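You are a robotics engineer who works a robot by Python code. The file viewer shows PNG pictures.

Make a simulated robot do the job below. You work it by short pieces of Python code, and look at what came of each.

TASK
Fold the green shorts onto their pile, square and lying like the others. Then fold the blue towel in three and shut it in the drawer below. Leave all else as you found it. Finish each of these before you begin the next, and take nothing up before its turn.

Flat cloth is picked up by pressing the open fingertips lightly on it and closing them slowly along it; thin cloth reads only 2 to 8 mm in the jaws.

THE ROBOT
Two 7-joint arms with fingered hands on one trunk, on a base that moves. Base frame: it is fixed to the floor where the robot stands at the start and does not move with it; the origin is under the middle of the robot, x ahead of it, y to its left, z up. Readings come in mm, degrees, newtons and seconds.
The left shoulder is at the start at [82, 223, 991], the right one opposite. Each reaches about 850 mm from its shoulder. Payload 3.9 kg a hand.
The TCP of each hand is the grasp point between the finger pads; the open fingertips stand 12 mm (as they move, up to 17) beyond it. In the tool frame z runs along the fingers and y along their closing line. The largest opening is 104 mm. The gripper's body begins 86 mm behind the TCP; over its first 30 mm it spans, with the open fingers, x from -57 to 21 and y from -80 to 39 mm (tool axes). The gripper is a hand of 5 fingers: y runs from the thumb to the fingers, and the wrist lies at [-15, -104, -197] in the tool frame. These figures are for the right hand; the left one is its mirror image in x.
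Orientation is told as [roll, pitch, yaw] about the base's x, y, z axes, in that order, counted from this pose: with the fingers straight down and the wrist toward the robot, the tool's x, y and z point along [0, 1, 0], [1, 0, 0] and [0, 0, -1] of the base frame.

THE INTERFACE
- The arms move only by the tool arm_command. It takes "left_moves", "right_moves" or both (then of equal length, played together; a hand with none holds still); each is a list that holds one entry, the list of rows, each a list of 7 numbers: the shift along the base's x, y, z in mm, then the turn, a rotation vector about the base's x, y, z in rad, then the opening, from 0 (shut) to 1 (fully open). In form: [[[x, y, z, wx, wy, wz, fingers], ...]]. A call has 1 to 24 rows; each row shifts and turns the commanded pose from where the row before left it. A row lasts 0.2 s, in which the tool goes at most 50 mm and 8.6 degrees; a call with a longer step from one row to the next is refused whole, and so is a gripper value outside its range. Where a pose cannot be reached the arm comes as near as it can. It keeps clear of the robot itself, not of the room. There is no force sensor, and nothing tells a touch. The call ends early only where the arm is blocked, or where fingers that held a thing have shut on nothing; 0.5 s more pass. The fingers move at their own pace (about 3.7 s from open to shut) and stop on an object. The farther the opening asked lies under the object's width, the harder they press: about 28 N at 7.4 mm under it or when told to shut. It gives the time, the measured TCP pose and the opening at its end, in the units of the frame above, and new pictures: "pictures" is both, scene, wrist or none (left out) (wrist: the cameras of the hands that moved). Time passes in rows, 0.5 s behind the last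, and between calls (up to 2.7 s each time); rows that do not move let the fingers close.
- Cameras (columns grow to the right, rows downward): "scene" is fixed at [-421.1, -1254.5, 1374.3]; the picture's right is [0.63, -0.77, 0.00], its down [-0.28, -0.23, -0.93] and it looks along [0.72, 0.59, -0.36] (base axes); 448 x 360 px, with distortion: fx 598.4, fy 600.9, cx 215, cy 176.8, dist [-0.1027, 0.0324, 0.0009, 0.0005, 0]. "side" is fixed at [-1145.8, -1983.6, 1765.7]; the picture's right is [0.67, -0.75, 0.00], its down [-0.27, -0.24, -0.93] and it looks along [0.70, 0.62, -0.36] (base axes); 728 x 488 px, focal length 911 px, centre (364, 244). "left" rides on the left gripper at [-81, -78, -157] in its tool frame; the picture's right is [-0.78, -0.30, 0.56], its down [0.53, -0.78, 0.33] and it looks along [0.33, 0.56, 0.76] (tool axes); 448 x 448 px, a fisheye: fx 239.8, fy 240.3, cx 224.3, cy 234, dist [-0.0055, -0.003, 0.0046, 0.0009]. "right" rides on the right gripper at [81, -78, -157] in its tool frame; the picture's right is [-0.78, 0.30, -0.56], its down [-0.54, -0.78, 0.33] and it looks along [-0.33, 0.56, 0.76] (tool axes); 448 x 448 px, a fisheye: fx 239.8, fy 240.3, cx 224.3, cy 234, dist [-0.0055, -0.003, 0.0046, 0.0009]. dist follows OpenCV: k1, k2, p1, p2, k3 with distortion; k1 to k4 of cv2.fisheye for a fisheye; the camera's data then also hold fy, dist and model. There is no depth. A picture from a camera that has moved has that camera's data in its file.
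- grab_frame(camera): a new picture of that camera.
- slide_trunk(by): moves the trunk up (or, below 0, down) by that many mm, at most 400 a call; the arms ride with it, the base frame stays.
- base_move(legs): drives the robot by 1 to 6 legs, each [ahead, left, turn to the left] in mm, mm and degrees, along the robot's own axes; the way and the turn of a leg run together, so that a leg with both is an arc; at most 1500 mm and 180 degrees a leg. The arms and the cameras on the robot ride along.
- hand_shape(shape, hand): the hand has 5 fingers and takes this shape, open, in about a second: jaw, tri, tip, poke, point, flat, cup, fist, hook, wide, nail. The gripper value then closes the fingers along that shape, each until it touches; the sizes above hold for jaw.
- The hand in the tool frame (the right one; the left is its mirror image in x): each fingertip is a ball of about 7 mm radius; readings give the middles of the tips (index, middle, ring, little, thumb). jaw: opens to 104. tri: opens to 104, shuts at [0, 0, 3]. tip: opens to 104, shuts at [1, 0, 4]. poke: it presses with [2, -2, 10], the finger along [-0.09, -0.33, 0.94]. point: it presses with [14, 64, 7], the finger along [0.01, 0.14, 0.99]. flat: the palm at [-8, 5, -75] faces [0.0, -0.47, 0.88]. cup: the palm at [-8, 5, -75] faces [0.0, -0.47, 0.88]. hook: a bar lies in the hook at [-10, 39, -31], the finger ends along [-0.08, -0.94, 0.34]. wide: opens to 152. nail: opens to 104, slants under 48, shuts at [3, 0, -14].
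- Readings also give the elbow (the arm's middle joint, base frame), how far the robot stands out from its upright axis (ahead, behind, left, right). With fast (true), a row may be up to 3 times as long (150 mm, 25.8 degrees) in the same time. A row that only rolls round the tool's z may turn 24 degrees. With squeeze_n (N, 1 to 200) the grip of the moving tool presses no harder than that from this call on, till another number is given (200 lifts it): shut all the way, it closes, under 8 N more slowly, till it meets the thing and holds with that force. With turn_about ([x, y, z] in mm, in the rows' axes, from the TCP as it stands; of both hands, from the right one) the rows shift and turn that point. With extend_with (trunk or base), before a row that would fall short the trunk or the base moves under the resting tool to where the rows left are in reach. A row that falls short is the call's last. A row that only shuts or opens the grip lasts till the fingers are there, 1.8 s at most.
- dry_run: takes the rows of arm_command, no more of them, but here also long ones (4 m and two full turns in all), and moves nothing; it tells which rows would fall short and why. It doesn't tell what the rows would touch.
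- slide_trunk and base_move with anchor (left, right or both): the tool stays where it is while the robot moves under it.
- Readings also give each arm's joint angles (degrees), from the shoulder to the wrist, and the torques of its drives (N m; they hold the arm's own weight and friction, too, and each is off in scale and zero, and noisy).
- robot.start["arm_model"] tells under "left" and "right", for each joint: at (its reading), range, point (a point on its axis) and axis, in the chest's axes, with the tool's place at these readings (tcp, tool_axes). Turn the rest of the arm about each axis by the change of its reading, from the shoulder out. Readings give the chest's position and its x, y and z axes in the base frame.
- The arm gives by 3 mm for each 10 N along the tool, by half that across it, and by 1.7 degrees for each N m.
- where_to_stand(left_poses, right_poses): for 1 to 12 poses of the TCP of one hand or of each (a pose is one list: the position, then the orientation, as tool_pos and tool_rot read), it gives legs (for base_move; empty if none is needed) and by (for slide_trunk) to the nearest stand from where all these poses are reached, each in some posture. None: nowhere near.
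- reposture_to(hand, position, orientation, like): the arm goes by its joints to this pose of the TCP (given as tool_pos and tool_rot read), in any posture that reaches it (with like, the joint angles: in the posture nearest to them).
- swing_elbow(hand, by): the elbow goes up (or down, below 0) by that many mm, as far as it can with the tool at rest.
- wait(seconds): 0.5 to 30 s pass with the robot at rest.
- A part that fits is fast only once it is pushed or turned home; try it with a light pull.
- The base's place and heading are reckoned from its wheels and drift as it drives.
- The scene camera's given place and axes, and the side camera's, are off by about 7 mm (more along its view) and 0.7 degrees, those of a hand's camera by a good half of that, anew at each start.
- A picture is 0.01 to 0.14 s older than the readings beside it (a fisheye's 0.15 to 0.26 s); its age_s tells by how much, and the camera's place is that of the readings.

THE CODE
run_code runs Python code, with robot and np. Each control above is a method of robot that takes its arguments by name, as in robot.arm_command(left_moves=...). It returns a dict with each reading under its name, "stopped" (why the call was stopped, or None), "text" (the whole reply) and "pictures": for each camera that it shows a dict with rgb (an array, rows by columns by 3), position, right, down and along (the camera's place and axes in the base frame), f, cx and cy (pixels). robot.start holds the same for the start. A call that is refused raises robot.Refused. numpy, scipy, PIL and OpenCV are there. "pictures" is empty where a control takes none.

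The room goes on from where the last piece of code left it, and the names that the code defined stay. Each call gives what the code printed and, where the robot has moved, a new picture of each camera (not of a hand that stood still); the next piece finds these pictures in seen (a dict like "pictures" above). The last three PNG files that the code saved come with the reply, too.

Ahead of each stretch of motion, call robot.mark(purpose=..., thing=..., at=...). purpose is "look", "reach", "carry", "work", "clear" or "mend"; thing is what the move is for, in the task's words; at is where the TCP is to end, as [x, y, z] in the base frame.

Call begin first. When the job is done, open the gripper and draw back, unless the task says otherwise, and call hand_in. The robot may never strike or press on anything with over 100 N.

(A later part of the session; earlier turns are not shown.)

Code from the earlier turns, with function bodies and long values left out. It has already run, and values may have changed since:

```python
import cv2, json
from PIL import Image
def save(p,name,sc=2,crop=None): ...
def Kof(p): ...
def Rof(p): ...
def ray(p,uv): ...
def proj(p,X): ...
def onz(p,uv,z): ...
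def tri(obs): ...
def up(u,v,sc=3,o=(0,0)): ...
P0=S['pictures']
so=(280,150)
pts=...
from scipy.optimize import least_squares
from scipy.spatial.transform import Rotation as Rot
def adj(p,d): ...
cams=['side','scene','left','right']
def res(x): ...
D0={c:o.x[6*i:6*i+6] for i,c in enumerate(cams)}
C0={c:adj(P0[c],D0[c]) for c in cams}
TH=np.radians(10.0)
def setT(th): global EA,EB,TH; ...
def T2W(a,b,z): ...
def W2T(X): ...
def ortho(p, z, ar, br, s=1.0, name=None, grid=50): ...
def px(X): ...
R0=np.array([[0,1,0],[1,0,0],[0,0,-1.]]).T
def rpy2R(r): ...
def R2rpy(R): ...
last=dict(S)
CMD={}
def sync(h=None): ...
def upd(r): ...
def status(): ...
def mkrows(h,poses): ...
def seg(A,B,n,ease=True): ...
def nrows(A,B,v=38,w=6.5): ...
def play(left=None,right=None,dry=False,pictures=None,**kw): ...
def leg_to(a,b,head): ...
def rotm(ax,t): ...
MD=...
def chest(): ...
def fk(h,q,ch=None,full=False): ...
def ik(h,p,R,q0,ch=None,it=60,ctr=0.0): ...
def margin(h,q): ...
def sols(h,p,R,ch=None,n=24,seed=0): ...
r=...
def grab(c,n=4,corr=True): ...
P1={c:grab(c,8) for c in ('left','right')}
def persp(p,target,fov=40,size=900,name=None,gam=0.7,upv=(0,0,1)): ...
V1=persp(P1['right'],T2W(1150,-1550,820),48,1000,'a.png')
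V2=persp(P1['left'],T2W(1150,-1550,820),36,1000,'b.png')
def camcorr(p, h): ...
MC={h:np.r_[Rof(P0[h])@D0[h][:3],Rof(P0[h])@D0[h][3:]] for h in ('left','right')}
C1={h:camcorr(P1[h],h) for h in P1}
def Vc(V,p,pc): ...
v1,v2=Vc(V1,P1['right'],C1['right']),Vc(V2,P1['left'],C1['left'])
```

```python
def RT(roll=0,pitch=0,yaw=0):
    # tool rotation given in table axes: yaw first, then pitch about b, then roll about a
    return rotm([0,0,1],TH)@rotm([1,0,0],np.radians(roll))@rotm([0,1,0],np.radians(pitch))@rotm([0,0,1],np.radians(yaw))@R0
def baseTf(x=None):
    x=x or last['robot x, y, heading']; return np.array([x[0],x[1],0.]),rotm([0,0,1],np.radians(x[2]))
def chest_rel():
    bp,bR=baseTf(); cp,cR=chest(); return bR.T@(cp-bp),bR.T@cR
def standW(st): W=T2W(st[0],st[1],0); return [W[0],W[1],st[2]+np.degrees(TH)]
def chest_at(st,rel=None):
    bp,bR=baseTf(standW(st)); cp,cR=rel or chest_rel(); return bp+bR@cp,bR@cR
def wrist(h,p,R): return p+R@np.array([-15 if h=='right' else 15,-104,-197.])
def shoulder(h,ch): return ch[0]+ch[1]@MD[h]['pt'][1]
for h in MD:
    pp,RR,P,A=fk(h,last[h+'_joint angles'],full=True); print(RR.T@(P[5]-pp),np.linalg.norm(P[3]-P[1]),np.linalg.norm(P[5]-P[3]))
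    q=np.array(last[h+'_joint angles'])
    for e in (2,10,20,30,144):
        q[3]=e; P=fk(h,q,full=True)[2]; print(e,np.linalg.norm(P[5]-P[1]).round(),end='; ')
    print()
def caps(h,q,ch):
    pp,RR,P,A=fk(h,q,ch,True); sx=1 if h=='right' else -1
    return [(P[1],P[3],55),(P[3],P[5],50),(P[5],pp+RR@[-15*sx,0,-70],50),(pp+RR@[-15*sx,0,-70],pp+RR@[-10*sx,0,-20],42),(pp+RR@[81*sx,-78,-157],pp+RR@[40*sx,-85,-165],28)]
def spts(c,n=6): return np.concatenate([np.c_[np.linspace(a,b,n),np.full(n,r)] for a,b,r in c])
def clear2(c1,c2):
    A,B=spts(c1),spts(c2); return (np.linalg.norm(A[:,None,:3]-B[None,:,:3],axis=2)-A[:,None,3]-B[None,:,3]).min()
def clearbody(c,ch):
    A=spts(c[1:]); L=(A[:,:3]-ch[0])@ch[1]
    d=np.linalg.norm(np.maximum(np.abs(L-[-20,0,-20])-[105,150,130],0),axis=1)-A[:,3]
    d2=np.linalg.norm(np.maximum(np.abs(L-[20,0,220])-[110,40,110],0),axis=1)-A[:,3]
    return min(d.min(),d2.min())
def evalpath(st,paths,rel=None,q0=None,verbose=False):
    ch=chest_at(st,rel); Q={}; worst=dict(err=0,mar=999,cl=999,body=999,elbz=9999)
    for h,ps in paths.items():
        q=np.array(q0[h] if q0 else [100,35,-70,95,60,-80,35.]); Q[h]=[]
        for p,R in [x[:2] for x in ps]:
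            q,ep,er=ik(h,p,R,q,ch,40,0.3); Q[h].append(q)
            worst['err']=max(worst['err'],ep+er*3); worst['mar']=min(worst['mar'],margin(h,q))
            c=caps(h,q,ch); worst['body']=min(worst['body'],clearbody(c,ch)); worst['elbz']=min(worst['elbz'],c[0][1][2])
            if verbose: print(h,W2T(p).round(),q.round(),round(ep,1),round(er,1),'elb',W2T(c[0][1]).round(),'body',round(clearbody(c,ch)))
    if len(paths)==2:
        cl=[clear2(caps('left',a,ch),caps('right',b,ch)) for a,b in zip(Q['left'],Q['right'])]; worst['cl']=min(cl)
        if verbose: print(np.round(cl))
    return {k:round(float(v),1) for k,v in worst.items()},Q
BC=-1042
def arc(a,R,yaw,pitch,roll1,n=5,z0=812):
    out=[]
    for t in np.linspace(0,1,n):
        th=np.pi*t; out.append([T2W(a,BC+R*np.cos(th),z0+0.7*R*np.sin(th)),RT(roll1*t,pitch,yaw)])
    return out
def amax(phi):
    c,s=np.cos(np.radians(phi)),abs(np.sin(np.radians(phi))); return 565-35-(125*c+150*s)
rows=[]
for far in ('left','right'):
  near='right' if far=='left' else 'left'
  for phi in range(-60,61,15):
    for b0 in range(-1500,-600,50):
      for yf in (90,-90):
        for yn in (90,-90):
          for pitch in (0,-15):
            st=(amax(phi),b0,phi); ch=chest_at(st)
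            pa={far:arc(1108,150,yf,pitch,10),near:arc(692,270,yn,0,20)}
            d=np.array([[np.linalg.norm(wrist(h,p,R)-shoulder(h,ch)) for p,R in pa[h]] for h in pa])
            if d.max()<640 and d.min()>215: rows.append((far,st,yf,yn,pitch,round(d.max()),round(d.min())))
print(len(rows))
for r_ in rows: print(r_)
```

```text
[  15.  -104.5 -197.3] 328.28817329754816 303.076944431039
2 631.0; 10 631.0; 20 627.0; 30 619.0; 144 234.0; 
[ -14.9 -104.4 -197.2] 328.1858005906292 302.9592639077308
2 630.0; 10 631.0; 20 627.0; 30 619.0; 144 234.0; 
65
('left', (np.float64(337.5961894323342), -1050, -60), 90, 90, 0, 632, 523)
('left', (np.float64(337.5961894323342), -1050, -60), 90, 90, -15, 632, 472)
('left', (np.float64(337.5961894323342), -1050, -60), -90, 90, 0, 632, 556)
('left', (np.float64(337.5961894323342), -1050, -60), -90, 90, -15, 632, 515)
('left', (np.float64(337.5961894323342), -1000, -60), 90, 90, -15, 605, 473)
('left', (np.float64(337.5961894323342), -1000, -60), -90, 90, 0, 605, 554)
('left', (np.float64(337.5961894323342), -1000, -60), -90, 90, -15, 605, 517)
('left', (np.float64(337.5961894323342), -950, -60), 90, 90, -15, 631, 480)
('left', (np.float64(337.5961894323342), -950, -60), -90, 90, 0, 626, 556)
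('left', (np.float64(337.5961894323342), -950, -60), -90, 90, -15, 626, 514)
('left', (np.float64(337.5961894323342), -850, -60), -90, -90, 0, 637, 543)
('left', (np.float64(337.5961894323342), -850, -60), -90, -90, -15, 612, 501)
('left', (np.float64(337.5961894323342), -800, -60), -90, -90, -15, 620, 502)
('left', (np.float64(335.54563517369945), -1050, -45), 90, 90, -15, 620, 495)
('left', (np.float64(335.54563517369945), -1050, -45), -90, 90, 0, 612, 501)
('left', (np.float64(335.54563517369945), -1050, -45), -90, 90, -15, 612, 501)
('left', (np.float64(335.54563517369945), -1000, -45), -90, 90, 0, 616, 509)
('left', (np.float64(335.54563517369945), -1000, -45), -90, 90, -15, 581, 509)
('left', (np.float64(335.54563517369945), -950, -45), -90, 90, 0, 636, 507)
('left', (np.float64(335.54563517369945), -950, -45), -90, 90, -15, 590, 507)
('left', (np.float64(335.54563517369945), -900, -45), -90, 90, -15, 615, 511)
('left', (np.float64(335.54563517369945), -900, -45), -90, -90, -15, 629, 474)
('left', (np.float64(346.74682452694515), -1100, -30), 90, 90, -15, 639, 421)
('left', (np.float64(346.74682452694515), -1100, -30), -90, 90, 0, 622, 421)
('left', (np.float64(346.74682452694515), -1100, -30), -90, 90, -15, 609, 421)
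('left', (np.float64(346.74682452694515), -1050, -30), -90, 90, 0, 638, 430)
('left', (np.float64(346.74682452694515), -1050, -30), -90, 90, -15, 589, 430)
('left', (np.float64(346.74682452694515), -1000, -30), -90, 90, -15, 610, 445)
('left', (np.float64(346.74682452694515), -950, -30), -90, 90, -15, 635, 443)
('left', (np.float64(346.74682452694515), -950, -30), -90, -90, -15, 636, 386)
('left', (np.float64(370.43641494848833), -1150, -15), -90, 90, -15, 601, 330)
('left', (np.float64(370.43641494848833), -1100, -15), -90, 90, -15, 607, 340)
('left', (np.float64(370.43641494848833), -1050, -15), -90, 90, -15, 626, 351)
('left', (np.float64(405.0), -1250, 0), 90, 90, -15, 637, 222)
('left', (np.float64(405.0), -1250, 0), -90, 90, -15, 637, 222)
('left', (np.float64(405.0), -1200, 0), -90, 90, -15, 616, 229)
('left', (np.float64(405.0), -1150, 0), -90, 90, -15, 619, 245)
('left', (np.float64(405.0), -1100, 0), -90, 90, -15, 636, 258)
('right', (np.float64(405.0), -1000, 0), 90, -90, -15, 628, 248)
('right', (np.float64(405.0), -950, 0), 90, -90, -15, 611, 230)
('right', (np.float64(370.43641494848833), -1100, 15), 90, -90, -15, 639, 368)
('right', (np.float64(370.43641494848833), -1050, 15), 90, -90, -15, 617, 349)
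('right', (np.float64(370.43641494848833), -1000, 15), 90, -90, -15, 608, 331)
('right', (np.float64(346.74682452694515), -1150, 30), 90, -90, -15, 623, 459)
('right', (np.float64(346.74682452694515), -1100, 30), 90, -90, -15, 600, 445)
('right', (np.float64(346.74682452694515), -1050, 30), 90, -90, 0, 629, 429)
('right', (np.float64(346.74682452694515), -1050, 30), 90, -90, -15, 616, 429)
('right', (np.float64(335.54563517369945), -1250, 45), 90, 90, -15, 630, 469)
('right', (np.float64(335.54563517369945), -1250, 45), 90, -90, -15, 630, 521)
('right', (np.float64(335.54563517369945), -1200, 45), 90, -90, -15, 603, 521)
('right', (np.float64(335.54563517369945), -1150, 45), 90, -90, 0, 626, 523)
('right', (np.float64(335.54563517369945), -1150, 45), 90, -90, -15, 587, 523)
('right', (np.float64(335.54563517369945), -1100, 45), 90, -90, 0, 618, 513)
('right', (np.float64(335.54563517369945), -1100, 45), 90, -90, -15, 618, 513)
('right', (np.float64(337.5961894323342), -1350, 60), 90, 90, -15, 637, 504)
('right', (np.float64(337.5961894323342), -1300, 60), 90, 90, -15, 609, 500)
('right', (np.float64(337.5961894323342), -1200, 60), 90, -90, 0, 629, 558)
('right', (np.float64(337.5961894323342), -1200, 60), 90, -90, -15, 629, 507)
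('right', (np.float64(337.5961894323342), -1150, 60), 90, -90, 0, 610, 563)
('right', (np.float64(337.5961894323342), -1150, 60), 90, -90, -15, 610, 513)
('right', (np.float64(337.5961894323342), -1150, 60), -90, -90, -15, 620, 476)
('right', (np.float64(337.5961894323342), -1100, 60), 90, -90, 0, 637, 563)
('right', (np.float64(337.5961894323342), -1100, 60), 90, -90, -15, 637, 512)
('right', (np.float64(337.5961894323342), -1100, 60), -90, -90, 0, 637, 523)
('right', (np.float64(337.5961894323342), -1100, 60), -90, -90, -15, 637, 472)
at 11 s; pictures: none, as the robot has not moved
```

```python
import time; t0=time.time()
for far,st,yf,yn,pitch,dm,dn in rows:
    if dm>626: continue
    near='right' if far=='left' else 'left'
    pa={far:arc(1108,150,yf,pitch,10),near:arc(692,270,yn,0,20)}
    w,Q=evalpath(st,pa)
    print(far,np.round(st),yf,yn,pitch,dm,w)
print(time.time()-t0)
```

```text
left [  338. -1000.   -60.] 90 90 -15 605 {'err': 462.7, 'mar': 0.0, 'cl': -88.5, 'body': -32.6, 'elbz': 918.6}
left [  338. -1000.   -60.] -90 90 0 605 {'err': 462.7, 'mar': 0.0, 'cl': -85.6, 'body': -32.6, 'elbz': 918.6}
left [  338. -1000.   -60.] -90 90 -15 605 {'err': 462.7, 'mar': 0.0, 'cl': -74.9, 'body': -32.6, 'elbz': 918.6}
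left [ 338. -950.  -60.] -90 90 0 626 {'err': 394.5, 'mar': 0.0, 'cl': -57.9, 'body': -21.1, 'elbz': 949.3}
left [ 338. -950.  -60.] -90 90 -15 626 {'err': 394.5, 'mar': 0.0, 'cl': -46.8, 'body': -21.1, 'elbz': 946.3}
left [ 338. -850.  -60.] -90 -90 -15 612 {'err': 240.3, 'mar': 0.0, 'cl': -12.7, 'body': -50.0, 'elbz': 949.8}
left [ 338. -800.  -60.] -90 -90 -15 620 {'err': 208.3, 'mar': 0.0, 'cl': 1.7, 'body': -50.0, 'elbz': 967.2}
left [  336. -1050.   -45.] 90 90 -15 620 {'err': 431.0, 'mar': 0.0, 'cl': -56.6, 'body': 2.2, 'elbz': 875.5}
left [  336. -1050.   -45.] -90 90 0 612 {'err': 431.0, 'mar': 0.0, 'cl': -49.0, 'body': 2.2, 'elbz': 875.5}
left [  336. -1050.   -45.] -90 90 -15 612 {'err': 431.0, 'mar': 0.0, 'cl': -21.2, 'body': 2.2, 'elbz': 875.5}
left [  336. -1000.   -45.] -90 90 0 616 {'err': 351.9, 'mar': 0.0, 'cl': -25.2, 'body': 6.6, 'elbz': 885.2}
left [  336. -1000.   -45.] -90 90 -15 581 {'err': 351.9, 'mar': 0.0, 'cl': -0.4, 'body': 6.6, 'elbz': 885.2}
left [ 336. -950.  -45.] -90 90 -15 590 {'err': 264.3, 'mar': 0.0, 'cl': 2.1, 'body': 28.3, 'elbz': 897.9}
left [ 336. -900.  -45.] -90 90 -15 615 {'err': 173.8, 'mar': 0.0, 'cl': 13.3, 'body': 45.4, 'elbz': 914.9}
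left [  347. -1100.   -30.] -90 90 0 622 {'err': 378.2, 'mar': 0.0, 'cl': -61.5, 'body': 29.6, 'elbz': 850.9}
left [  347. -1100.   -30.] -90 90 -15 609 {'err': 378.2, 'mar': 0.0, 'cl': -16.6, 'body': 29.6, 'elbz': 850.9}
left [  347. -1050.   -30.] -90 90 -15 589 {'err': 288.4, 'mar': 0.0, 'cl': -25.1, 'body': 31.9, 'elbz': 857.7}
left [  347. -1000.   -30.] -90 90 -15 610 {'err': 191.3, 'mar': 0.0, 'cl': -14.7, 'body': 30.2, 'elbz': 866.9}
left [  370. -1150.   -15.] -90 90 -15 601 {'err': 312.9, 'mar': 0.0, 'cl': -48.2, 'body': 3.8, 'elbz': 850.2}
left [  370. -1100.   -15.] -90 90 -15 607 {'err': 216.5, 'mar': 0.0, 'cl': -59.0, 'body': -0.6, 'elbz': 856.8}
left [  370. -1050.   -15.] -90 90 -15 626 {'err': 111.0, 'mar': 0.0, 'cl': -26.8, 'body': 11.8, 'elbz': 866.1}
left [  405. -1200.     0.] -90 90 -15 616 {'err': 243.1, 'mar': 0.0, 'cl': -72.5, 'body': -14.1, 'elbz': 902.2}
left [  405. -1150.     0.] -90 90 -15 619 {'err': 141.5, 'mar': 0.0, 'cl': -60.9, 'body': -28.0, 'elbz': 940.0}
right [ 405. -950.    0.] 90 -90 -15 611 {'err': 230.5, 'mar': 0.0, 'cl': -55.0, 'body': -28.0, 'elbz': 921.9}
right [  370. -1050.    15.] 90 -90 -15 617 {'err': 150.7, 'mar': 0.0, 'cl': -19.4, 'body': -4.7, 'elbz': 899.9}
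right [  370. -1000.    15.] 90 -90 -15 608 {'err': 272.9, 'mar': 0.0, 'cl': -16.4, 'body': -11.3, 'elbz': 905.6}
right [  347. -1150.    30.] 90 -90 -15 623 {'err': 184.8, 'mar': 0.0, 'cl': 14.7, 'body': 35.8, 'elbz': 895.6}
right [  347. -1100.    30.] 90 -90 -15 600 {'err': 268.0, 'mar': 0.0, 'cl': 20.6, 'body': -6.7, 'elbz': 899.2}
right [  347. -1050.    30.] 90 -90 -15 616 {'err': 357.9, 'mar': 0.0, 'cl': 29.2, 'body': 9.2, 'elbz': 903.9}
right [  336. -1200.    45.] 90 -90 -15 603 {'err': 256.7, 'mar': 0.0, 'cl': 44.2, 'body': 30.0, 'elbz': 916.9}
right [  336. -1150.    45.] 90 -90 0 626 {'err': 340.4, 'mar': 0.0, 'cl': 25.1, 'body': 8.1, 'elbz': 922.5}
right [  336. -1150.    45.] 90 -90 -15 587 {'err': 340.4, 'mar': 0.0, 'cl': 48.8, 'body': 8.1, 'elbz': 935.1}
right [  336. -1100.    45.] 90 -90 0 618 {'err': 404.1, 'mar': 0.0, 'cl': 17.9, 'body': -17.8, 'elbz': 930.3}
right [  336. -1100.    45.] 90 -90 -15 618 {'err': 404.1, 'mar': 0.0, 'cl': 41.6, 'body': -17.8, 'elbz': 932.0}
right [  338. -1300.    60.] 90 90 -15 609 {'err': 253.7, 'mar': 0.0, 'cl': 7.5, 'body': -50.0, 'elbz': 949.7}
right [  338. -1150.    60.] 90 -90 0 610 {'err': 226.7, 'mar': 0.0, 'cl': -93.6, 'body': -50.0, 'elbz': 943.5}
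right [  338. -1150.    60.] 90 -90 -15 610 {'err': 226.7, 'mar': 0.0, 'cl': -93.6, 'body': -50.0, 'elbz': 946.0}
right [  338. -1150.    60.] -90 -90 -15 620 {'err': 226.7, 'mar': 0.0, 'cl': -93.6, 'body': -50.0, 'elbz': 961.1}
3.9457008838653564
at 11 s; pictures: none, as the robot has not moved
```

```python
from functools import lru_cache
def pose_t(a,R,yaw0,pitch,roll1,t):
    th=np.pi*t; yaw1=(180-yaw0) if yaw0>0 else (-180-yaw0)
    return [T2W(a,BC+R*np.cos(th),812+0.7*R*np.sin(th)),RT(roll1*t,pitch,yaw0+(yaw1-yaw0)*t)]
@lru_cache(None)
def one(h,st,a,R,yaw0,pitch,roll1,t):
    ch=chest_at(st); p,Rm=pose_t(a,R,yaw0,pitch,roll1,t)
    d=np.linalg.norm(wrist(h,p,Rm)-shoulder(h,ch))
    if d>622 or d<240: return None
    q,ep,er=ik(h,p,Rm,[100,35,-70,95,60,-80,35.],ch,45,0.3)
    if ep>1.5 or er>.5: return None
    c=caps(h,q,ch); return dict(q=q,mar=margin(h,np.where(np.arange(7)==3,np.maximum(q,60),q)),c=c,body=clearbody(c,ch),d=d)
def half(far,st,yf,yn,pitch,ts,rf,rn):
    near='right' if far=='left' else 'left'; sc=[]
    for t in ts:
        F=one(far,st,1108,150,yf,pitch,rf,t)
        if F is None: return None
        N=one(near,st,692,270,yn,0,rn,t)
        if N is None: return None
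        sc.append([min(F['mar'],N['mar']),clear2(F['c'],N['c']),min(F['body'],N['body']),622-F['d']])
    return np.min(sc,0)
t0=time.time(); out=[]
for far,yfs,yns in (('left',(-90,),(90,112,135,-90,-112,-135)),('right',(90,),(-90,-112,-135,90,112))):
  for phi in ((-45,-30,-15,0) if far=='left' else (0,15,30,45)):
    a0=round(amax(phi))
    for yf in yfs:
      for yn in yns:
        for pitch in (-15,):
          A={b:half(far,(a0,b,phi),yf,yn,pitch,(0,.25,.5),15,20) for b in range(-1500,-650,50)}
          Bq={b:half(far,(a0,b,phi),yf,yn,pitch,(.5,.75,1),15,20) for b in range(-1500,-650,50)}
          for b0,s0 in A.items():
            for b1,s1 in Bq.items():
              if s0 is None or s1 is None or b1>b0: continue
              s=np.minimum(s0,s1); out.append((min(s[0]*2,s[1]+10,s[2]+10,s[3]+15),far,phi,a0,b0,b1,yf,yn,pitch,s))
out.sort(key=lambda x:-x[0])
for o_ in out[:25]: print(round(o_[0]),o_[1:])
print('no shift')
for o_ in [o_ for o_ in out if o_[4]==o_[5]][:8]: print(round(o_[0]),o_[1:])
print(time.time()-t0)
```

```text
17 ('left', -30, 347, -850, -1100, -90, 90, -15, array([10.3, 40.1, 36.2,  2.3]))
17 ('left', -30, 347, -850, -1050, -90, 90, -15, array([10.3, 40.1, 31.7,  2.3]))
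17 ('left', -30, 347, -850, -1000, -90, 90, -15, array([10.3, 40.1, 42.2,  2.3]))
17 ('right', 30, 347, -1100, -1300, 90, -90, -15, array([ 9.6, 59.5, 29.2,  1.7]))
17 ('right', 30, 347, -1050, -1300, 90, -90, -15, array([ 9.6, 59.5, 23.9,  1.7]))
17 ('right', 30, 347, -1100, -1300, 90, -112, -15, array([11.2, 56.3, 22.4,  1.7]))
17 ('right', 30, 347, -1050, -1300, 90, -112, -15, array([11.2, 56.3, 22.4,  1.7]))
17 ('right', 30, 347, -1050, -1300, 90, -135, -15, array([ 9. , 16.1, 10.9,  1.7]))
16 ('right', 30, 347, -1000, -1300, 90, -90, -15, array([ 7.8, 59.5, 39.6,  1.7]))
16 ('right', 30, 347, -1000, -1300, 90, -112, -15, array([ 7.8, 56.3, 22.4,  1.7]))
16 ('right', 30, 347, -1000, -1300, 90, -135, -15, array([ 7.8, 16.1, 10.9,  1.7]))
14 ('left', -30, 347, -850, -1150, -90, 90, -15, array([ 6.8, 26.7, 42.2,  2.3]))
14 ('right', 15, 370, -950, -1200, 90, -112, -15, array([8. , 3.6, 3.7, 5.1]))
14 ('right', 15, 370, -900, -1200, 90, -112, -15, array([7.8, 3.6, 3.7, 5.1]))
11 ('right', 30, 347, -1100, -1300, 90, -135, -15, array([ 5.7, 16.1, 10.9,  1.7]))
11 ('right', 15, 370, -950, -1200, 90, -90, -15, array([ 8.7, 15.4,  1.4,  5.1]))
11 ('right', 15, 370, -900, -1200, 90, -90, -15, array([ 7.8, 15.4,  1.4,  5.1]))
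11 ('left', -30, 347, -850, -1150, -90, 112, -15, array([ 5.6, 26.7, 62.2,  2.3]))
11 ('left', -30, 347, -850, -1100, -90, 112, -15, array([ 5.6, 35.3, 36.2,  2.3]))
11 ('left', -30, 347, -850, -1050, -90, 112, -15, array([ 5.6, 35.3, 31.7,  2.3]))
11 ('left', -30, 347, -850, -1000, -90, 112, -15, array([ 5.6, 35.3, 54.8,  2.3]))
11 ('left', -15, 370, -950, -1200, -90, 90, -15, array([ 9.5,  1.1, 13.2,  4.4]))
11 ('left', -15, 370, -950, -1150, -90, 90, -15, array([9.5, 1.1, 4.1, 4.4]))
10 ('left', -15, 370, -950, -1100, -90, 90, -15, array([ 9.5,  1.1, -0.2,  4.4]))
8 ('right', 45, 336, -1150, -1350, 90, -112, -15, array([ 4. , 47.2, 39.4, 22.2]))
no shift
18.53560161590576
at 11 s; pictures: none, as the robot has not moved
```

```python
@lru_cache(None)
def oneP(h,st,a,db,z,roll,pitch,yaw):
    ch=chest_at(st); p,Rm=T2W(a,BC+db,z),RT(roll,pitch,yaw)
    d=np.linalg.norm(wrist(h,p,Rm)-shoulder(h,ch))
    if d>628 or d<240: return None
    q,ep,er=ik(h,p,Rm,[100,35,-70,95,60,-80,35.],ch,45,0.3)
    if ep>1.5 or er>.5: return None
    c=caps(h,q,ch); return dict(q=q,mar=margin(h,np.where(np.arange(7)==3,np.maximum(q,60),q)),c=c,body=clearbody(c,ch),d=d)
def ev(far,st,Fs,Ns):
    near='right' if far=='left' else 'left'; sc=[]
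    for f,n in zip(Fs,Ns):
        F=oneP(far,st,*f)
        if F is None: return None
        N=oneP(near,st,*n)
        if N is None: return None
        sc.append([min(F['mar'],N['mar']),clear2(F['c'],N['c']),min(F['body'],N['body']),628-F['d']])
    return np.min(sc,0)
out=[]; t0=time.time()
for far,yf,yns in (('left',-90,(90,105)),('right',90,(-90,-105))):
  for phi in ((-40,-30,-20,-10,0) if far=='left' else (0,10,20,30,40)):
    a0=round(amax(phi))
    for yn in yns:
      yn1=np.sign(yn)*180-yn; ynm=np.sign(yn)*90
      for pitch in (-10,-20):
        for b0 in range(-1300,-750,50):
          s0=ev(far,(a0,b0,phi),[(1100,165,812,0,pitch,yf),(1100,110,890,5,pitch,yf)],[(695,285,812,0,0,yn),(695,130,970,10,0,ynm)])
          if s0 is None: continue
          s1=ev(far,(a0,b0-220,phi),[(1100,-110,890,5,pitch,yf),(1100,-140,825,20,pitch,yf),(1100,-200,840,20,pitch,yf)],[(695,-90,970,10,0,ynm),(695,-260,825,25,0,yn1),(695,-320,840,25,0,yn1)])
          if s1 is None: continue
          s=np.minimum(s0,s1); out.append((min(s[0]*2,s[1]+10,s[2]+10,s[3]+5),far,phi,a0,b0,yn,pitch,s0,s1))
out.sort(key=lambda x:-x[0])
for o_ in out[:20]: print(round(o_[0]),o_[1:])
print(time.time()-t0)
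```

```text
23 ('right', 30, 347, -1150, -105, -20, array([ 12.3, 201.7, 145.2,  18.6]), array([11.3, 76.1, 47.2, 47.6]))
21 ('right', 10, 381, -1050, -90, -20, array([ 20.1, 201.6,  87.7,  16.1]), array([14. , 31.9, 47.2, 39.2]))
21 ('right', 10, 381, -1050, -105, -20, array([ 20.5, 201.6,  87.7,  16.1]), array([13.7, 34.9, 29.5, 39.2]))
21 ('right', 20, 361, -1100, -90, -20, array([ 22.1, 201.7, 113. ,  16. ]), array([12.3, 53. , 57.5, 42.4]))
21 ('right', 20, 361, -1100, -105, -20, array([ 19.3, 201.7, 113. ,  16. ]), array([12.9, 56.1, 37.1, 42.4]))
21 ('left', -20, 361, -900, 90, -20, array([10.3, 24.4, 39.2, 70.7]), array([ 28.6, 132.5,  39.2,  25.9]))
19 ('right', 30, 347, -1150, -90, -20, array([ 18.4, 201.7, 145.2,  18.6]), array([ 9.7, 73.4, 69.6, 47.6]))
17 ('right', 0, 405, -1000, -105, -20, array([  8.7, 199.5,  48.6,  17.6]), array([13.6, 12.9, 28.2, 36.8]))
16 ('left', -20, 361, -900, 105, -20, array([ 8.1, 21. , 39.2, 70.7]), array([ 22.9, 132.5,  39.2,  25.9]))
15 ('left', -30, 347, -850, 90, -20, array([ 7.6, 43. , 68.7, 80. ]), array([ 23.7, 147.2,  74.8,  29.5]))
14 ('left', -10, 381, -950, 90, -20, array([12. ,  7.4,  3.9, 62.6]), array([ 13.1, 114.7,   3.9,  24.7]))
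14 ('left', -10, 381, -950, 105, -20, array([10.7,  4.3,  3.9, 62.6]), array([  7.7, 114.7,   3.9,  24.7]))
12 ('right', 40, 338, -1200, -90, -20, array([ 11.7, 201.7, 182.9,  22.3]), array([ 6.2, 86.9, 83.2, 53.4]))
11 ('right', 10, 381, -1000, -90, -20, array([ 15.5, 198.2,  40.1,  36.9]), array([ 5.3,  2.6, 40.1, 54.6]))
10 ('right', 10, 381, -1000, -105, -20, array([ 20.2, 198.2,  40.1,  36.9]), array([ 5.1,  3.2, 35. , 54.6]))
9 ('left', -30, 347, -850, 105, -20, array([ 4.7, 39.6, 74.8, 80. ]), array([ 30.9, 147.2,  74.8,  29.5]))
9 ('right', 0, 405, -1000, -90, -20, array([  4.6, 199.5,  48.6,  17.6]), array([13.9, 10.2, 42.1, 36.8]))
9 ('left', -30, 347, -800, 90, -20, array([15.7, 67.5, 92.8, 64.5]), array([ 17.7, 177.8,  99.4,   3.6]))
9 ('left', -30, 347, -800, 105, -20, array([12.7, 64. , 99.4, 64.5]), array([ 25.8, 177.8,  99.4,   3.6]))
8 ('right', 20, 361, -1050, -105, -10, array([ 23.5, 194.6,  70.8,   8.1]), array([ 4.2,  9.5, 29.5, 27.5]))
7.69690203666687
at 11 s; pictures: none, as the robot has not moved
```

```python
def to_cur(st,P):
    bp,bR=baseTf(); sp,sR=baseTf(standW(st)); M=bR@sR.T
    return [bp+M@(P[0]-sp),M@P[1],P[2]]
def PT(a,b,z,roll=0,pitch=0,yaw=0,g=0): return [T2W(a,b,z),RT(roll,pitch,yaw),g]
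def dry_seq(seq):
    # seq: list of (stand, leftpose, rightpose)
    L=[to_cur(s,l) for s,l,r in seq] if seq[0][1] is not None else None
    Rr=[to_cur(s,r) for s,l,r in seq] if seq[0][2] is not None else None
    a={}
    if L: a['left_moves']=[mkrows('left',L)]
    if Rr: a['right_moves']=[mkrows('right',Rr)]
    r=robot.dry_run(**a); print('\n'.join(l for l in r['text'].split('\n') if 'fingertips' not in l)); return r
for s1 in [(395,-1060,12),(385,-1080,18)]:
  s2=(s1[0],s1[1]-220,s1[2]); pf=-14
  seq=[(s1,PT(695,-752,865,0,0,-90,.55),PT(1103,-872,865,0,pf,90,.55)),
  (s1,PT(695,-775,812,0,0,-90),PT(1103,-895,812,0,pf,90)),
  (s1,PT(695,-820,920,4,0,-90),PT(1103,-912,865,2,pf,90)),
  (s1,PT(695,BC+125,975,10,0,-90),PT(1103,BC+110,895,6,pf,90)),
  (s2,PT(695,BC-95,975,10,0,-90),PT(1103,BC-110,895,6,pf,90)),
  (s2,PT(695,BC-200,910,18,0,-90),PT(1103,BC-130,860,14,pf,90)),
  (s2,PT(695,BC-262,828,25,0,-90),PT(1103,BC-142,828,22,pf,90)),
  (s2,PT(695,BC-335,845,25,0,-90),PT(1103,BC-215,845,22,pf,90))]
  print(s1); r=dry_seq(seq)
print(r.keys())
```

```text
(395, -1060, 12)
every row is in reach
(385, -1080, 18)
every row is in reach
dict_keys(['stopped', 'text', 'every row is in reach', 'left fingertips at the last pose, as now bent (base frame)', 'right fingertips at the last pose, as now bent (base frame)', 'pictures'])
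at 11 s; pictures: scene, side
```

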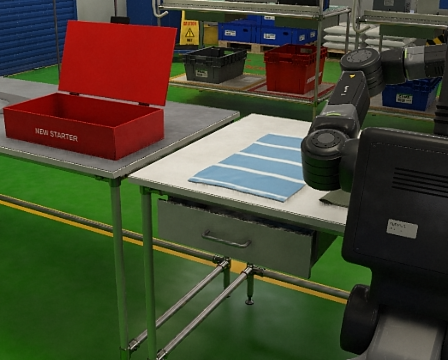

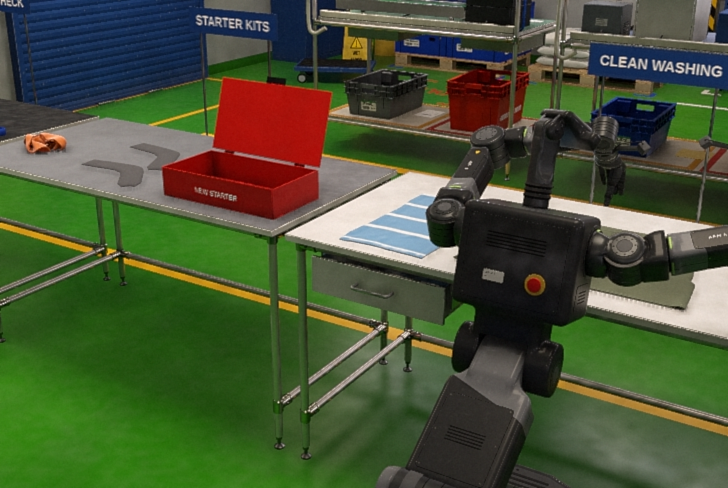

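```python
def mark(p,t,X): robot.mark(purpose=p,thing=t,at=[float(round(x)) for x in X])
def stand(): b=last['robot x, y, heading']; t=W2T([b[0],b[1],0]); return (t[0],t[1],b[2]-np.degrees(TH))
def drive(st,**kw):
    old=baseTf(); r=upd(robot.base_move(legs=[leg_to(st[0],st[1],st[2]+np.degrees(TH))],**kw)); sync(); return r
mark('reach','green shorts',T2W(1103,-872,865))
r=drive((390,-1065,15)); status()
P2={c:grab(c,4) for c in ('left','right')}
HL=PT(695,-752,865,0,0,-90,.55); HR=PT(1103,-872,865,0,-14,90,.55)
n=max(nrows(CMD['left'],HL),nrows(CMD['right'],HR)); print(n)
pl,pr=seg(CMD['left'],HL,n),seg(CMD['right'],HR,n)
r=play(pl,pr,dry=True)
if 'every row is in reach' in r['text']:
    play(pl,pr); status(); print(last['left_fingertips'],last['right_fingertips'])
```

```text
left T [ 917.5 -991.5  980.8] cmdT [ 917.5 -991.5  980.8] rot [0.0, 0.1, 25.0] open 103.7 q [125.3, 7.3, -79.8, 89.9, 73.7, -97.6, 80.1] elb [ 700.1 -728.6 1109. ]
right T [ 1066.1 -1276.6  1052. ] cmdT [ 1066.1 -1276.6  1052. ] rot [0.2, -19.9, 24.8] open 103.7 q [140.6, 69.0, -95.8, 98.3, 78.0, -66.1, 32.4] elb [  710.9 -1519.5  1069. ]
base T [  391.4 -1065.3] 25.0 chest [  433.7 -1056.    999.7] trunk [-123.0, 268.0] t 12.6 stopped None
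17
every row is in reach
left fingertips at the last pose, as now bent (base frame): [[819.0, -677.0, 863.0], [836.0, -675.0, 862.0], [852.0, -673.0, 866.0], [867.0, -668.0, 885.0], [804.0, -561.0, 864.0]]
right fingertips at the last pose, as now bent (base frame): [[1223.0, -611.0, 860.0], [1240.0, -607.0, 864.0], [1255.0, -605.0, 872.0], [1265.0, -605.0, 894.0], [1249.0, -725.0, 863.0]]
left T [ 694.6 -750.3  865.7] cmdT [ 695. -752.  865.] rot [0.2, -0.2, -79.8] open 56.4 q [92.4, 70.2, -60.8, 119.1, 125.1, -85.2, -52.8] elb [ 455.3 -504.7  973. ]
right T [1103.7 -872.   864.9] cmdT [1103. -872.  865.] rot [-13.7, 0.1, 99.9] open 57.0 q [110.3, 3.5, -85.4, 33.3, 108.0, -62.8, -53.1] elb [  842.6 -1176.2  1024. ]
base T [  391.4 -1065.4] 25.0 chest [  434.1 -1052.7   999.4] trunk [-123.0, 268.0] t 17.3 stopped None
[[-5.6, 35.2, 4.1], [10.2, 35.8, 4.7], [27.4, 37.3, 0.2], [42.4, 39.6, -11.9], [0.4, -36.5, 3.6]] [[6.5, 35.9, 3.6], [-11.7, 36.0, 4.3], [-27.6, 36.3, -0.1], [-42.3, 38.0, -12.0], [0.5, -36.6, 3.1]]
at 17 s; pictures: scene, right, left, side
```

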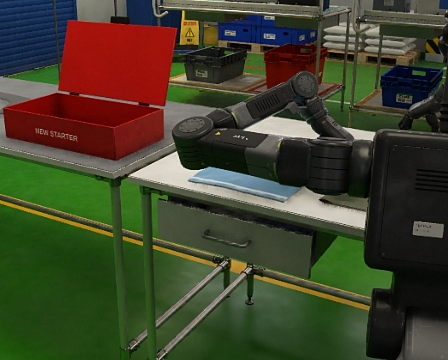

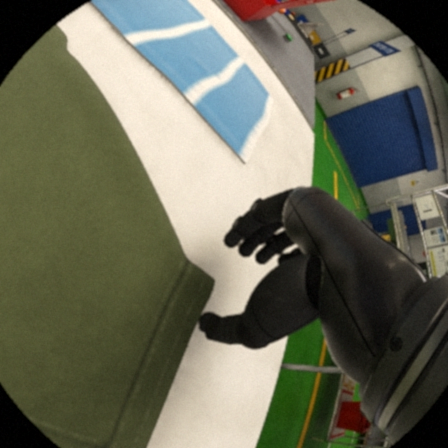

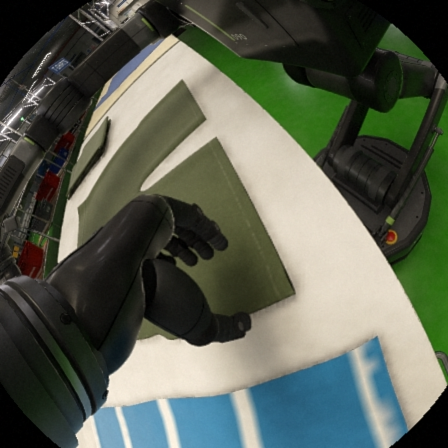

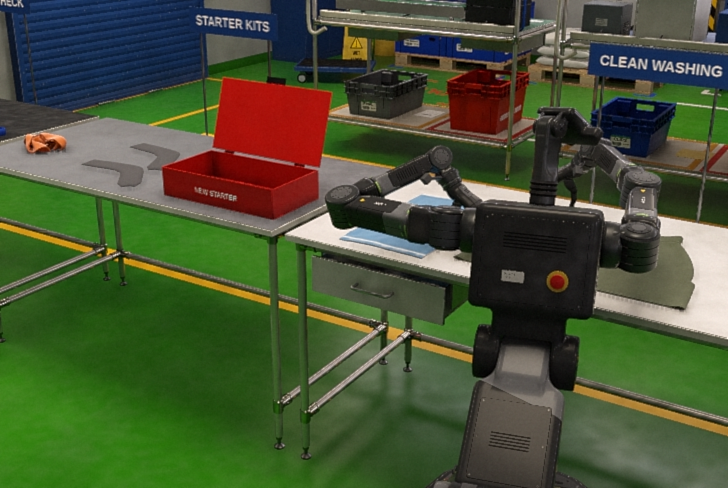

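```python
P3={c:grab(c,6) for c in ('left','right')}
def g(p,gam=.75): return (255*(p['rgb']/255.)**gam).astype(np.uint8)
save(g(P3['left']),'a.png',3); save(g(P3['right']),'b.png',3)
save(np.concatenate([g(P2['left']),g(P2['right'])],1),'c.png',2)
```

```text
at 17 s; pictures: a.png, b.png, c.png
```

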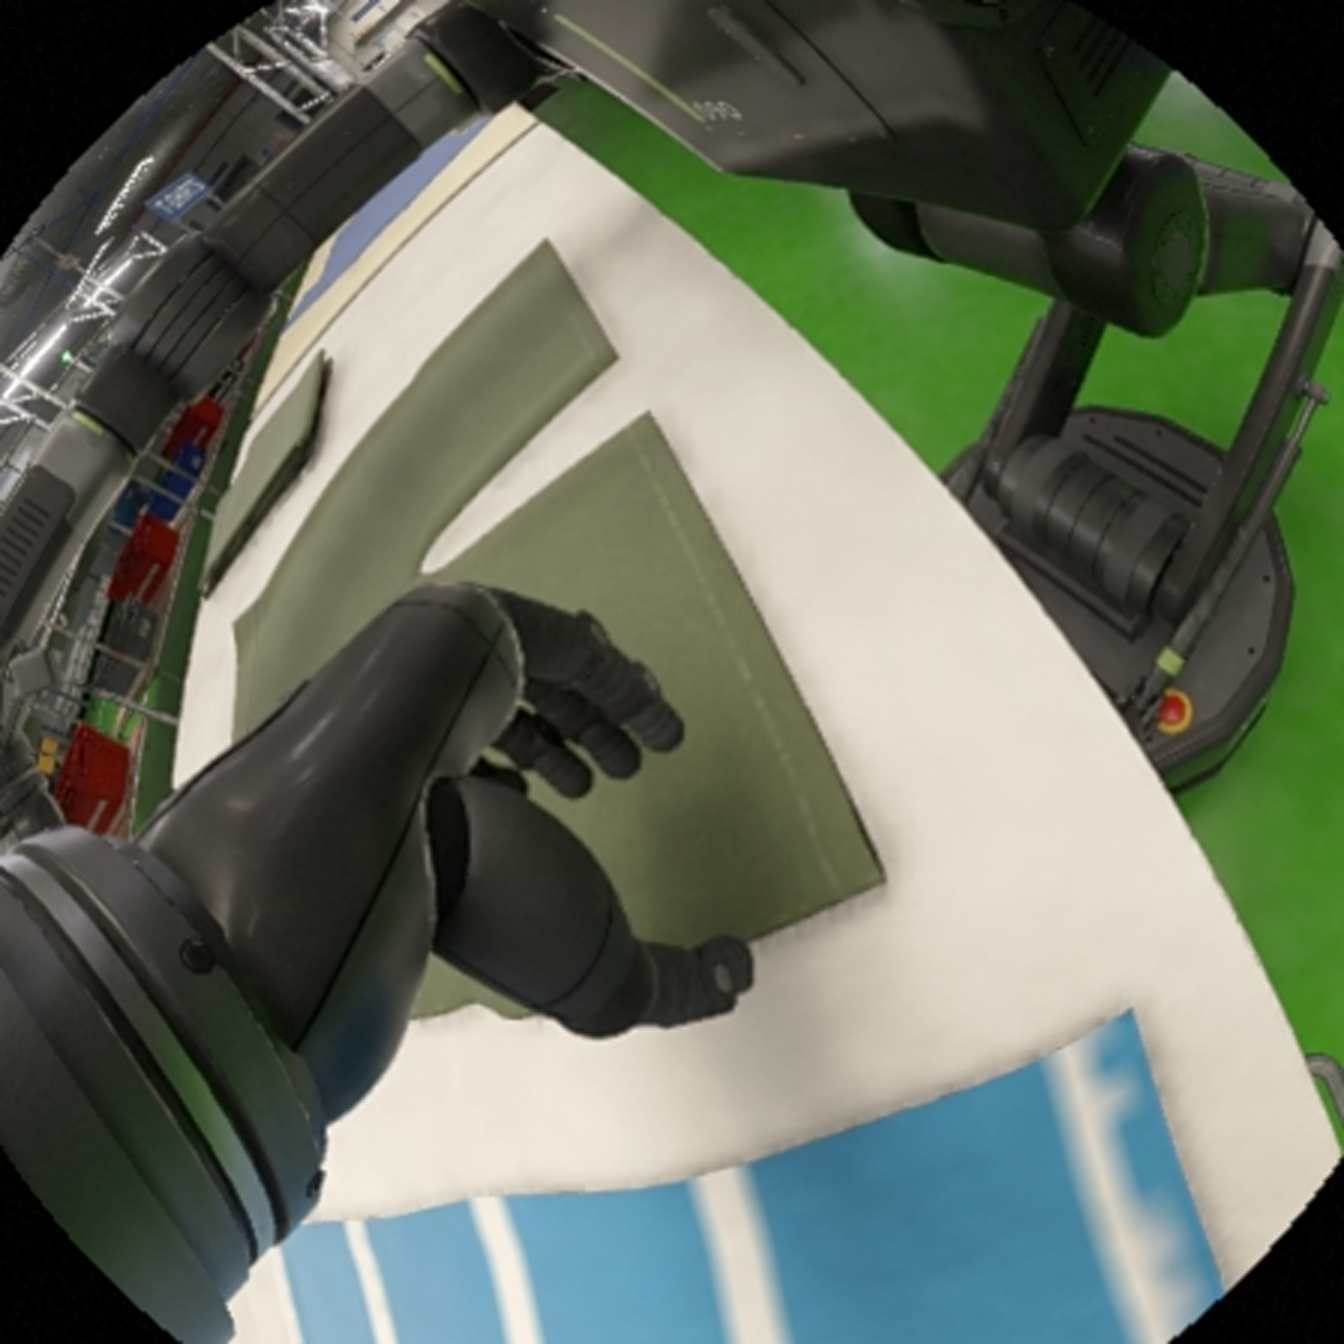

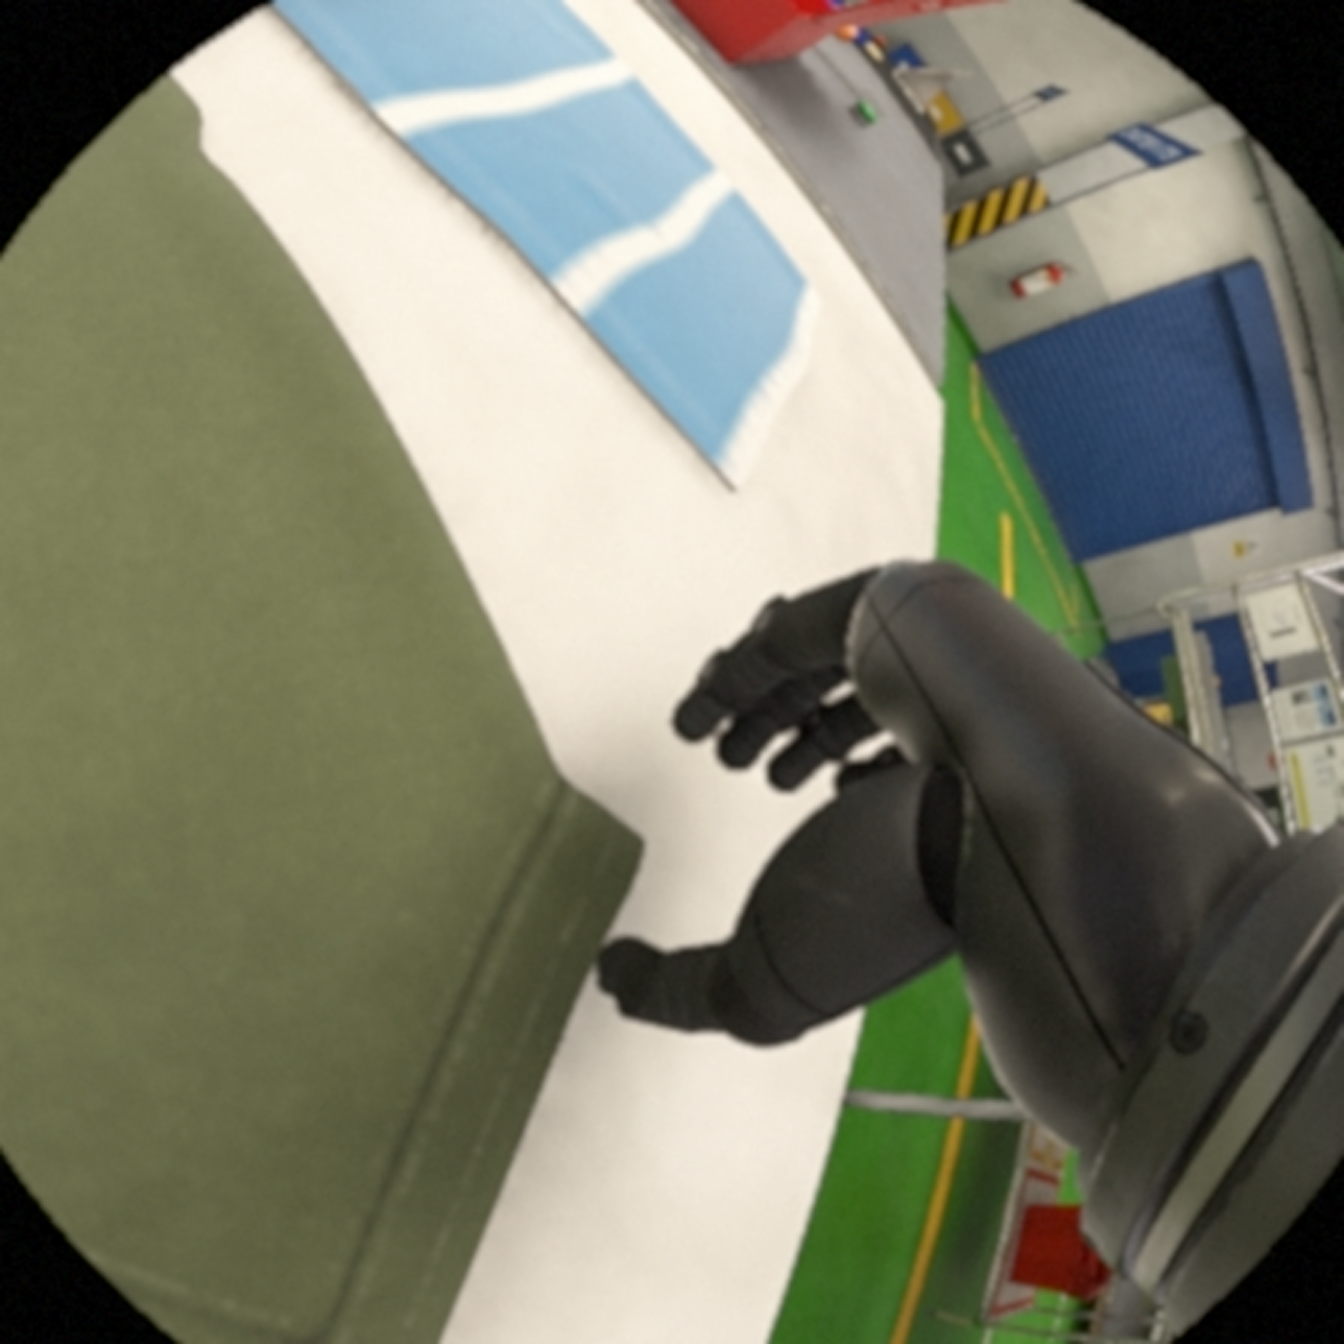

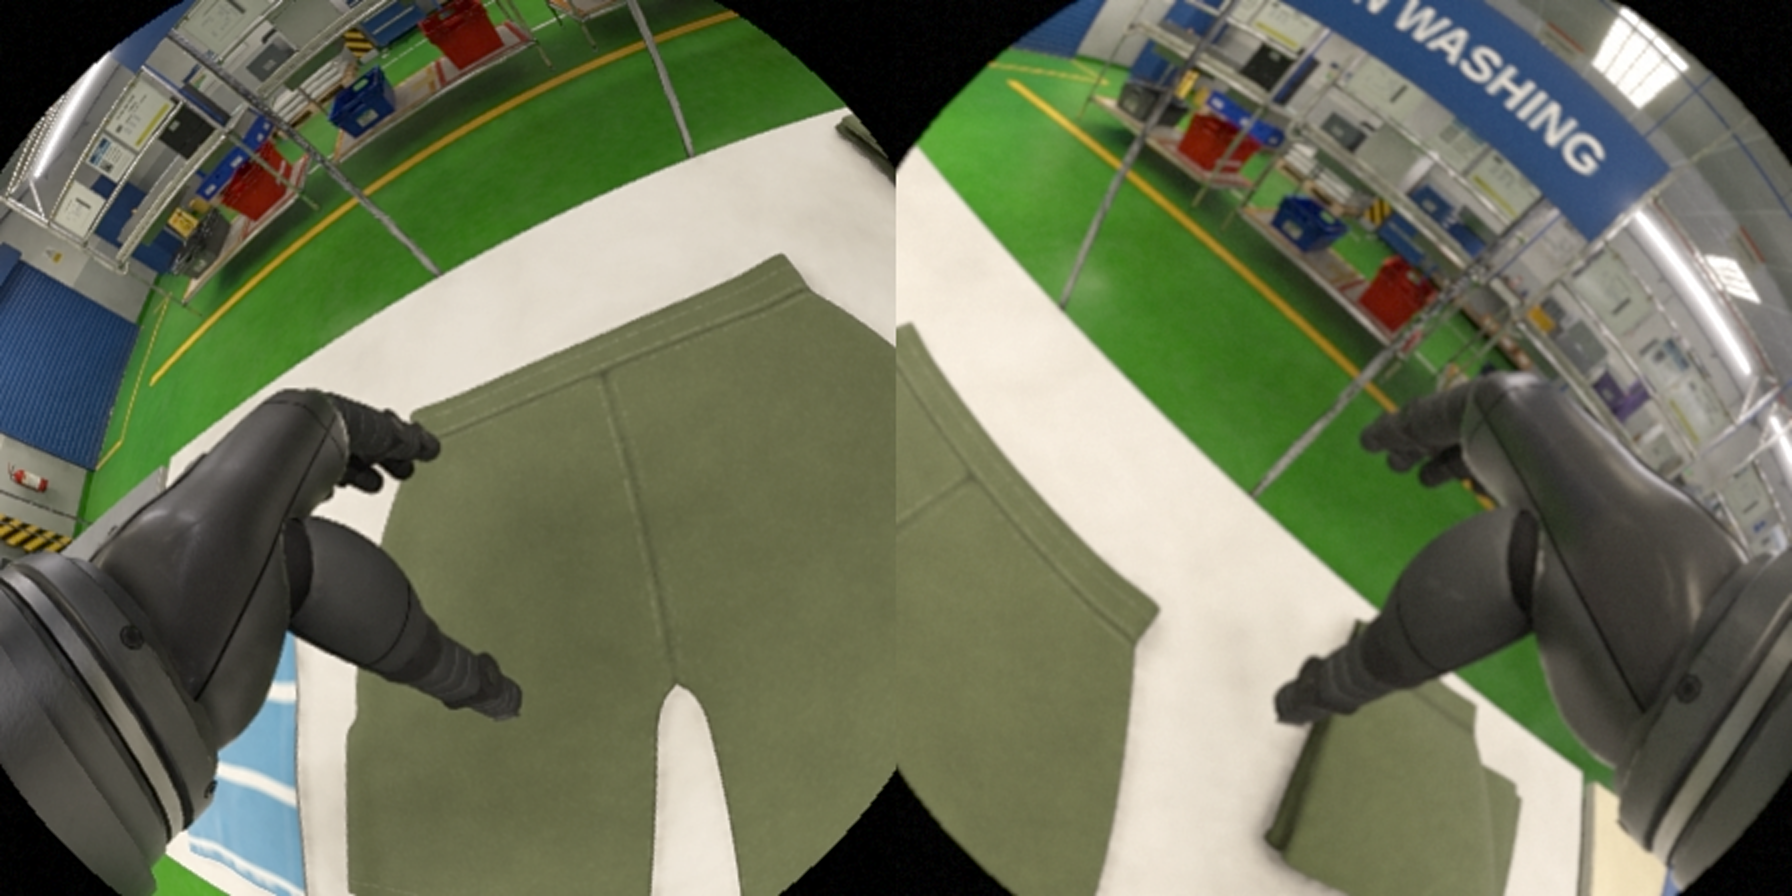

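```python
u2=lambda u,v:up(u,v,2); r2=lambda u,v:up(u-896,v,2)
VW={'side':(P0['side'],'side',0),'scene':(P0['scene'],'scene',0),'left':(P0['left'],'left',0),'right':(P0['right'],'right',0),
 'l1':(P1['left'],'left',1),'r1':(P1['right'],'right',1),'l2':(P2['left'],'left',2),'r2':(P2['right'],'right',2),'l3':(P3['left'],'left',2),'r3':(P3['right'],'right',2)}
OB={k:dict(v) for k,v in pts.items()}
def add(k,**kw): OB.setdefault(k,{}).update(kw)
add('Tj',l1=up(684,638),l2=u2(602,374),r2=r2(975,477),r3=up(325,1335))
add('crotch',l1=up(833,1024),l2=u2(676,684),l3=up(421,570),side=up(912,328,3,so))
add('wR',l1=up(897,417),l2=u2(783,254),r2=r2(1158,608),l3=up(234,623),r1=(85,222))
add('bR',l1=up(940,456),l2=u2(808,290),r2=r2(1136,643),r1=(76.5,237))
add('sFL',l2=u2(412,411),r2=r2(912,323),r3=up(644,840))
add('notchL',l2=u2(354,717),r3=up(203,153),l1=up(457,1148))
add('pole1',l1=up(482,546),l2=u2(440,274),r2=r2(1064,304),r3=up(845,1098))
add('pole2',l1=up(780,308),l2=u2(690,156),r2=r2(1255,494))
add('tabFL',l2=u2(170,458),r3=up(944,402))
add('tNL',l2=u2(190,853)); add('tNR',l3=up(1133,1008)); add('tFL',r3=up(808,280))
add('sNL',l3=up(885,881)); add('sCrL',l3=up(650,411)); add('sNR',l3=up(547,238))
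add('sCrR',l3=up(618,357),l1=up(1025,1340),side=up(887,407,3,so))
OB['tFR'].pop('right'); 
names=list(OB)
def views(x):
    V={}
    for k,(p,c,s) in VW.items():
        i=cams.index(c); d=x[6*i:6*i+6]
        if i<2: q=adj(p,d)
        else:
            R=Rof(p); q=dict(p); q['position']=p['position']+R.T@d[:3]; q['right'],q['down'],q['along']=Rot.from_rotvec(d[3:]).as_matrix().T@R
        if s<2:  # express in the present odometry frame
            o=x[24+3*s:27+3*s]; M=rotm([0,0,1],o[2]); c0=T2W(400,-1050,0)
            q['position']=c0+M@(q['position']-c0)+[o[0],o[1],0]; q['right'],q['down'],q['along']=Rof(q)@M.T
        V[k]=q
    return V
def res(x):
    r=[]
    for i in range(4):
        d=x[6*i:6*i+6]; s=1 if i<2 else .55; r+=list(d[:3]/(5*s))+list(d[3:]/np.radians(.5*s))
    r+=list(x[24:27]/[10,10,.01])+list(x[27:30]/[2,2,.003])
    V=views(x); X=x[30:].reshape(-1,3)
    for k,Xi in zip(names,X):
        for c,uv in OB[k].items(): r+=list((proj(V[c],Xi)[0]-uv)/.7)
    return np.array(r)
x0=np.r_[D0['side'],D0['scene'],MC['left'],MC['right'],np.zeros(6)]
V=views(x0); X0=np.array([tri([(V[c],uv) for c,uv in OB[k].items()])[0] for k in names])
o=least_squares(res,np.r_[x0,X0.ravel()],loss='soft_l1',x_scale='jac',max_nfev=40)
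for i,c in enumerate(cams): print(c,o.x[6*i:6*i+3],np.degrees(o.x[6*i+3:6*i+6]).round(2))
print(o.x[24:26],np.degrees(o.x[26]),o.x[27:29],np.degrees(o.x[29]))
V=views(o.x)
for k,X in zip(names,o.x[30:].reshape(-1,3)): print(k,W2T(X),{c:float(np.linalg.norm(proj(V[c],X)[0]-uv).round(1)) for c,uv in OB[k].items()})
MC['left']=o.x[12:18]; MC['right']=o.x[18:24]; XO=o.x.copy()
ortho(V['l3'],802,(550,1000),(-1400,-500),1.6,'a.png'); ortho(V['r3'],802,(800,1350),(-1150,-350),1.6,'b.png'); ortho(V['r2'],826,(950,1350),(-1850,-1100),2,'c.png');
```

```text
side [ 1.1  1.8 -1.1] [-0.4  0.1 -0.1]
scene [ 3.9 -3.3  2. ] [ 0.  -0.6  0.1]
left [-0.2 -0.8 -2.9] [0.5 0.2 0. ]
right [-1.7  1.6  3.7] [-0.  -0.3 -0.1]
[-0.4  3.3] 0.14381278290045021 [-0.5 -0. ] -0.11188207771696218
tNL [ 611.1 -383.4  806.3] {'side': 0.3, 'scene': 0.3, 'right': 0.4, 'left': 0.1, 'l2': 0.2}
tNR [ 609.8 -657.6  806.3] {'side': 0.3, 'scene': 0.5, 'right': 0.9, 'left': 0.2, 'l3': 0.3}
tFL [1103.2 -389.4  806.9] {'side': 0.5, 'scene': 0.4, 'right': 0.4, 'left': 0.1, 'r3': 0.6}
tFR [1108.2 -666.3  806.7] {'side': 0.2, 'scene': 0.4, 'left': 0.5}
sNL [ 660.6 -729.8  806.9] {'side': 0.8, 'scene': 0.5, 'right': 1.0, 'l3': 0.2}
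hL [ 545.5 -468.6  695.9] {'side': 0.7, 'scene': 0.4, 'right': 0.3, 'left': 0.9}
hR [ 546.5 -584.2  693.6] {'side': 0.2, 'scene': 0.3, 'right': 1.1, 'left': 1.1}
tabNL [ 564.8 -218.5  801.9] {'right': 0.9, 'left': 1.0}
tabFL [1329.6 -217.7  800.3] {'side': 0.5, 'scene': 0.2, 'left': 0.9, 'l2': 0.4, 'r3': 1.2}
sFL [1138.2 -852.5  811.2] {'side': 0.5, 'scene': 0.4, 'left': 0.5, 'right': 0.1, 'l2': 1.3, 'r2': 0.0, 'r3': 0.9}
dBL [ 577.3 -307.6  634.9] {'side': 0.7, 'right': 1.1, 'left': 0.5}
dBR [ 579.  -746.6  633.9] {'side': 0.2, 'scene': 0.1}
sCrL [  659.8 -1010.6   804.4] {'side': 0.6, 'scene': 0.1, 'right': 0.2, 'l3': 0.4}
sNR [  659.  -1361.4   808.6] {'side': 0.3, 'right': 0.2, 'l3': 0.4}
foot1 [ 611.5 -246.4    2.3] {'side': 0.4, 'right': 0.5, 'left': 1.2}
foot2 [ 613.4 -135.4    0.6] {'side': 0.1, 'right': 0.5, 'left': 0.4}
footfar [1277.3 -256.3   20.2] {'side': 0.2, 'scene': 0.2}
grayFR [1320.8 -167.6  798.9] {'side': 0.1, 'scene': 0.2, 'left': 0.1}
Tj [ 1099.8 -1046.2   802. ] {'l1': 0.8, 'l2': 0.6, 'r2': 0.5, 'r3': 0.5}
crotch [  846.9 -1046.5   804.6] {'l1': 0.7, 'l2': 0.2, 'l3': 0.2, 'side': 1.9}
wR [ 1131.8 -1238.    819.2] {'l1': 0.6, 'l2': 0.5, 'r2': 1.0, 'l3': 2.1, 'r1': 0.9}
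bR [ 1096.3 -1242.8   810.1] {'l1': 0.4, 'l2': 0.3, 'r2': 0.2, 'r1': 0.5}
notchL [ 847.5 -754.5  800.5] {'l2': 0.5, 'r3': 0.5, 'l1': 0.4}
pole1 [1331.5 -900.6  802.5] {'l1': 0.9, 'l2': 0.1, 'r2': 2.5, 'r3': 0.7}
pole2 [ 1339.2 -1238.5   797.5] {'l1': 0.5, 'l2': 0.7, 'r2': 0.4}
sCrR [  660.  -1081.6   805.1] {'l3': 0.2, 'l1': 0.4, 'side': 0.8}
at 17 s; pictures: a.png, b.png, c.png
```

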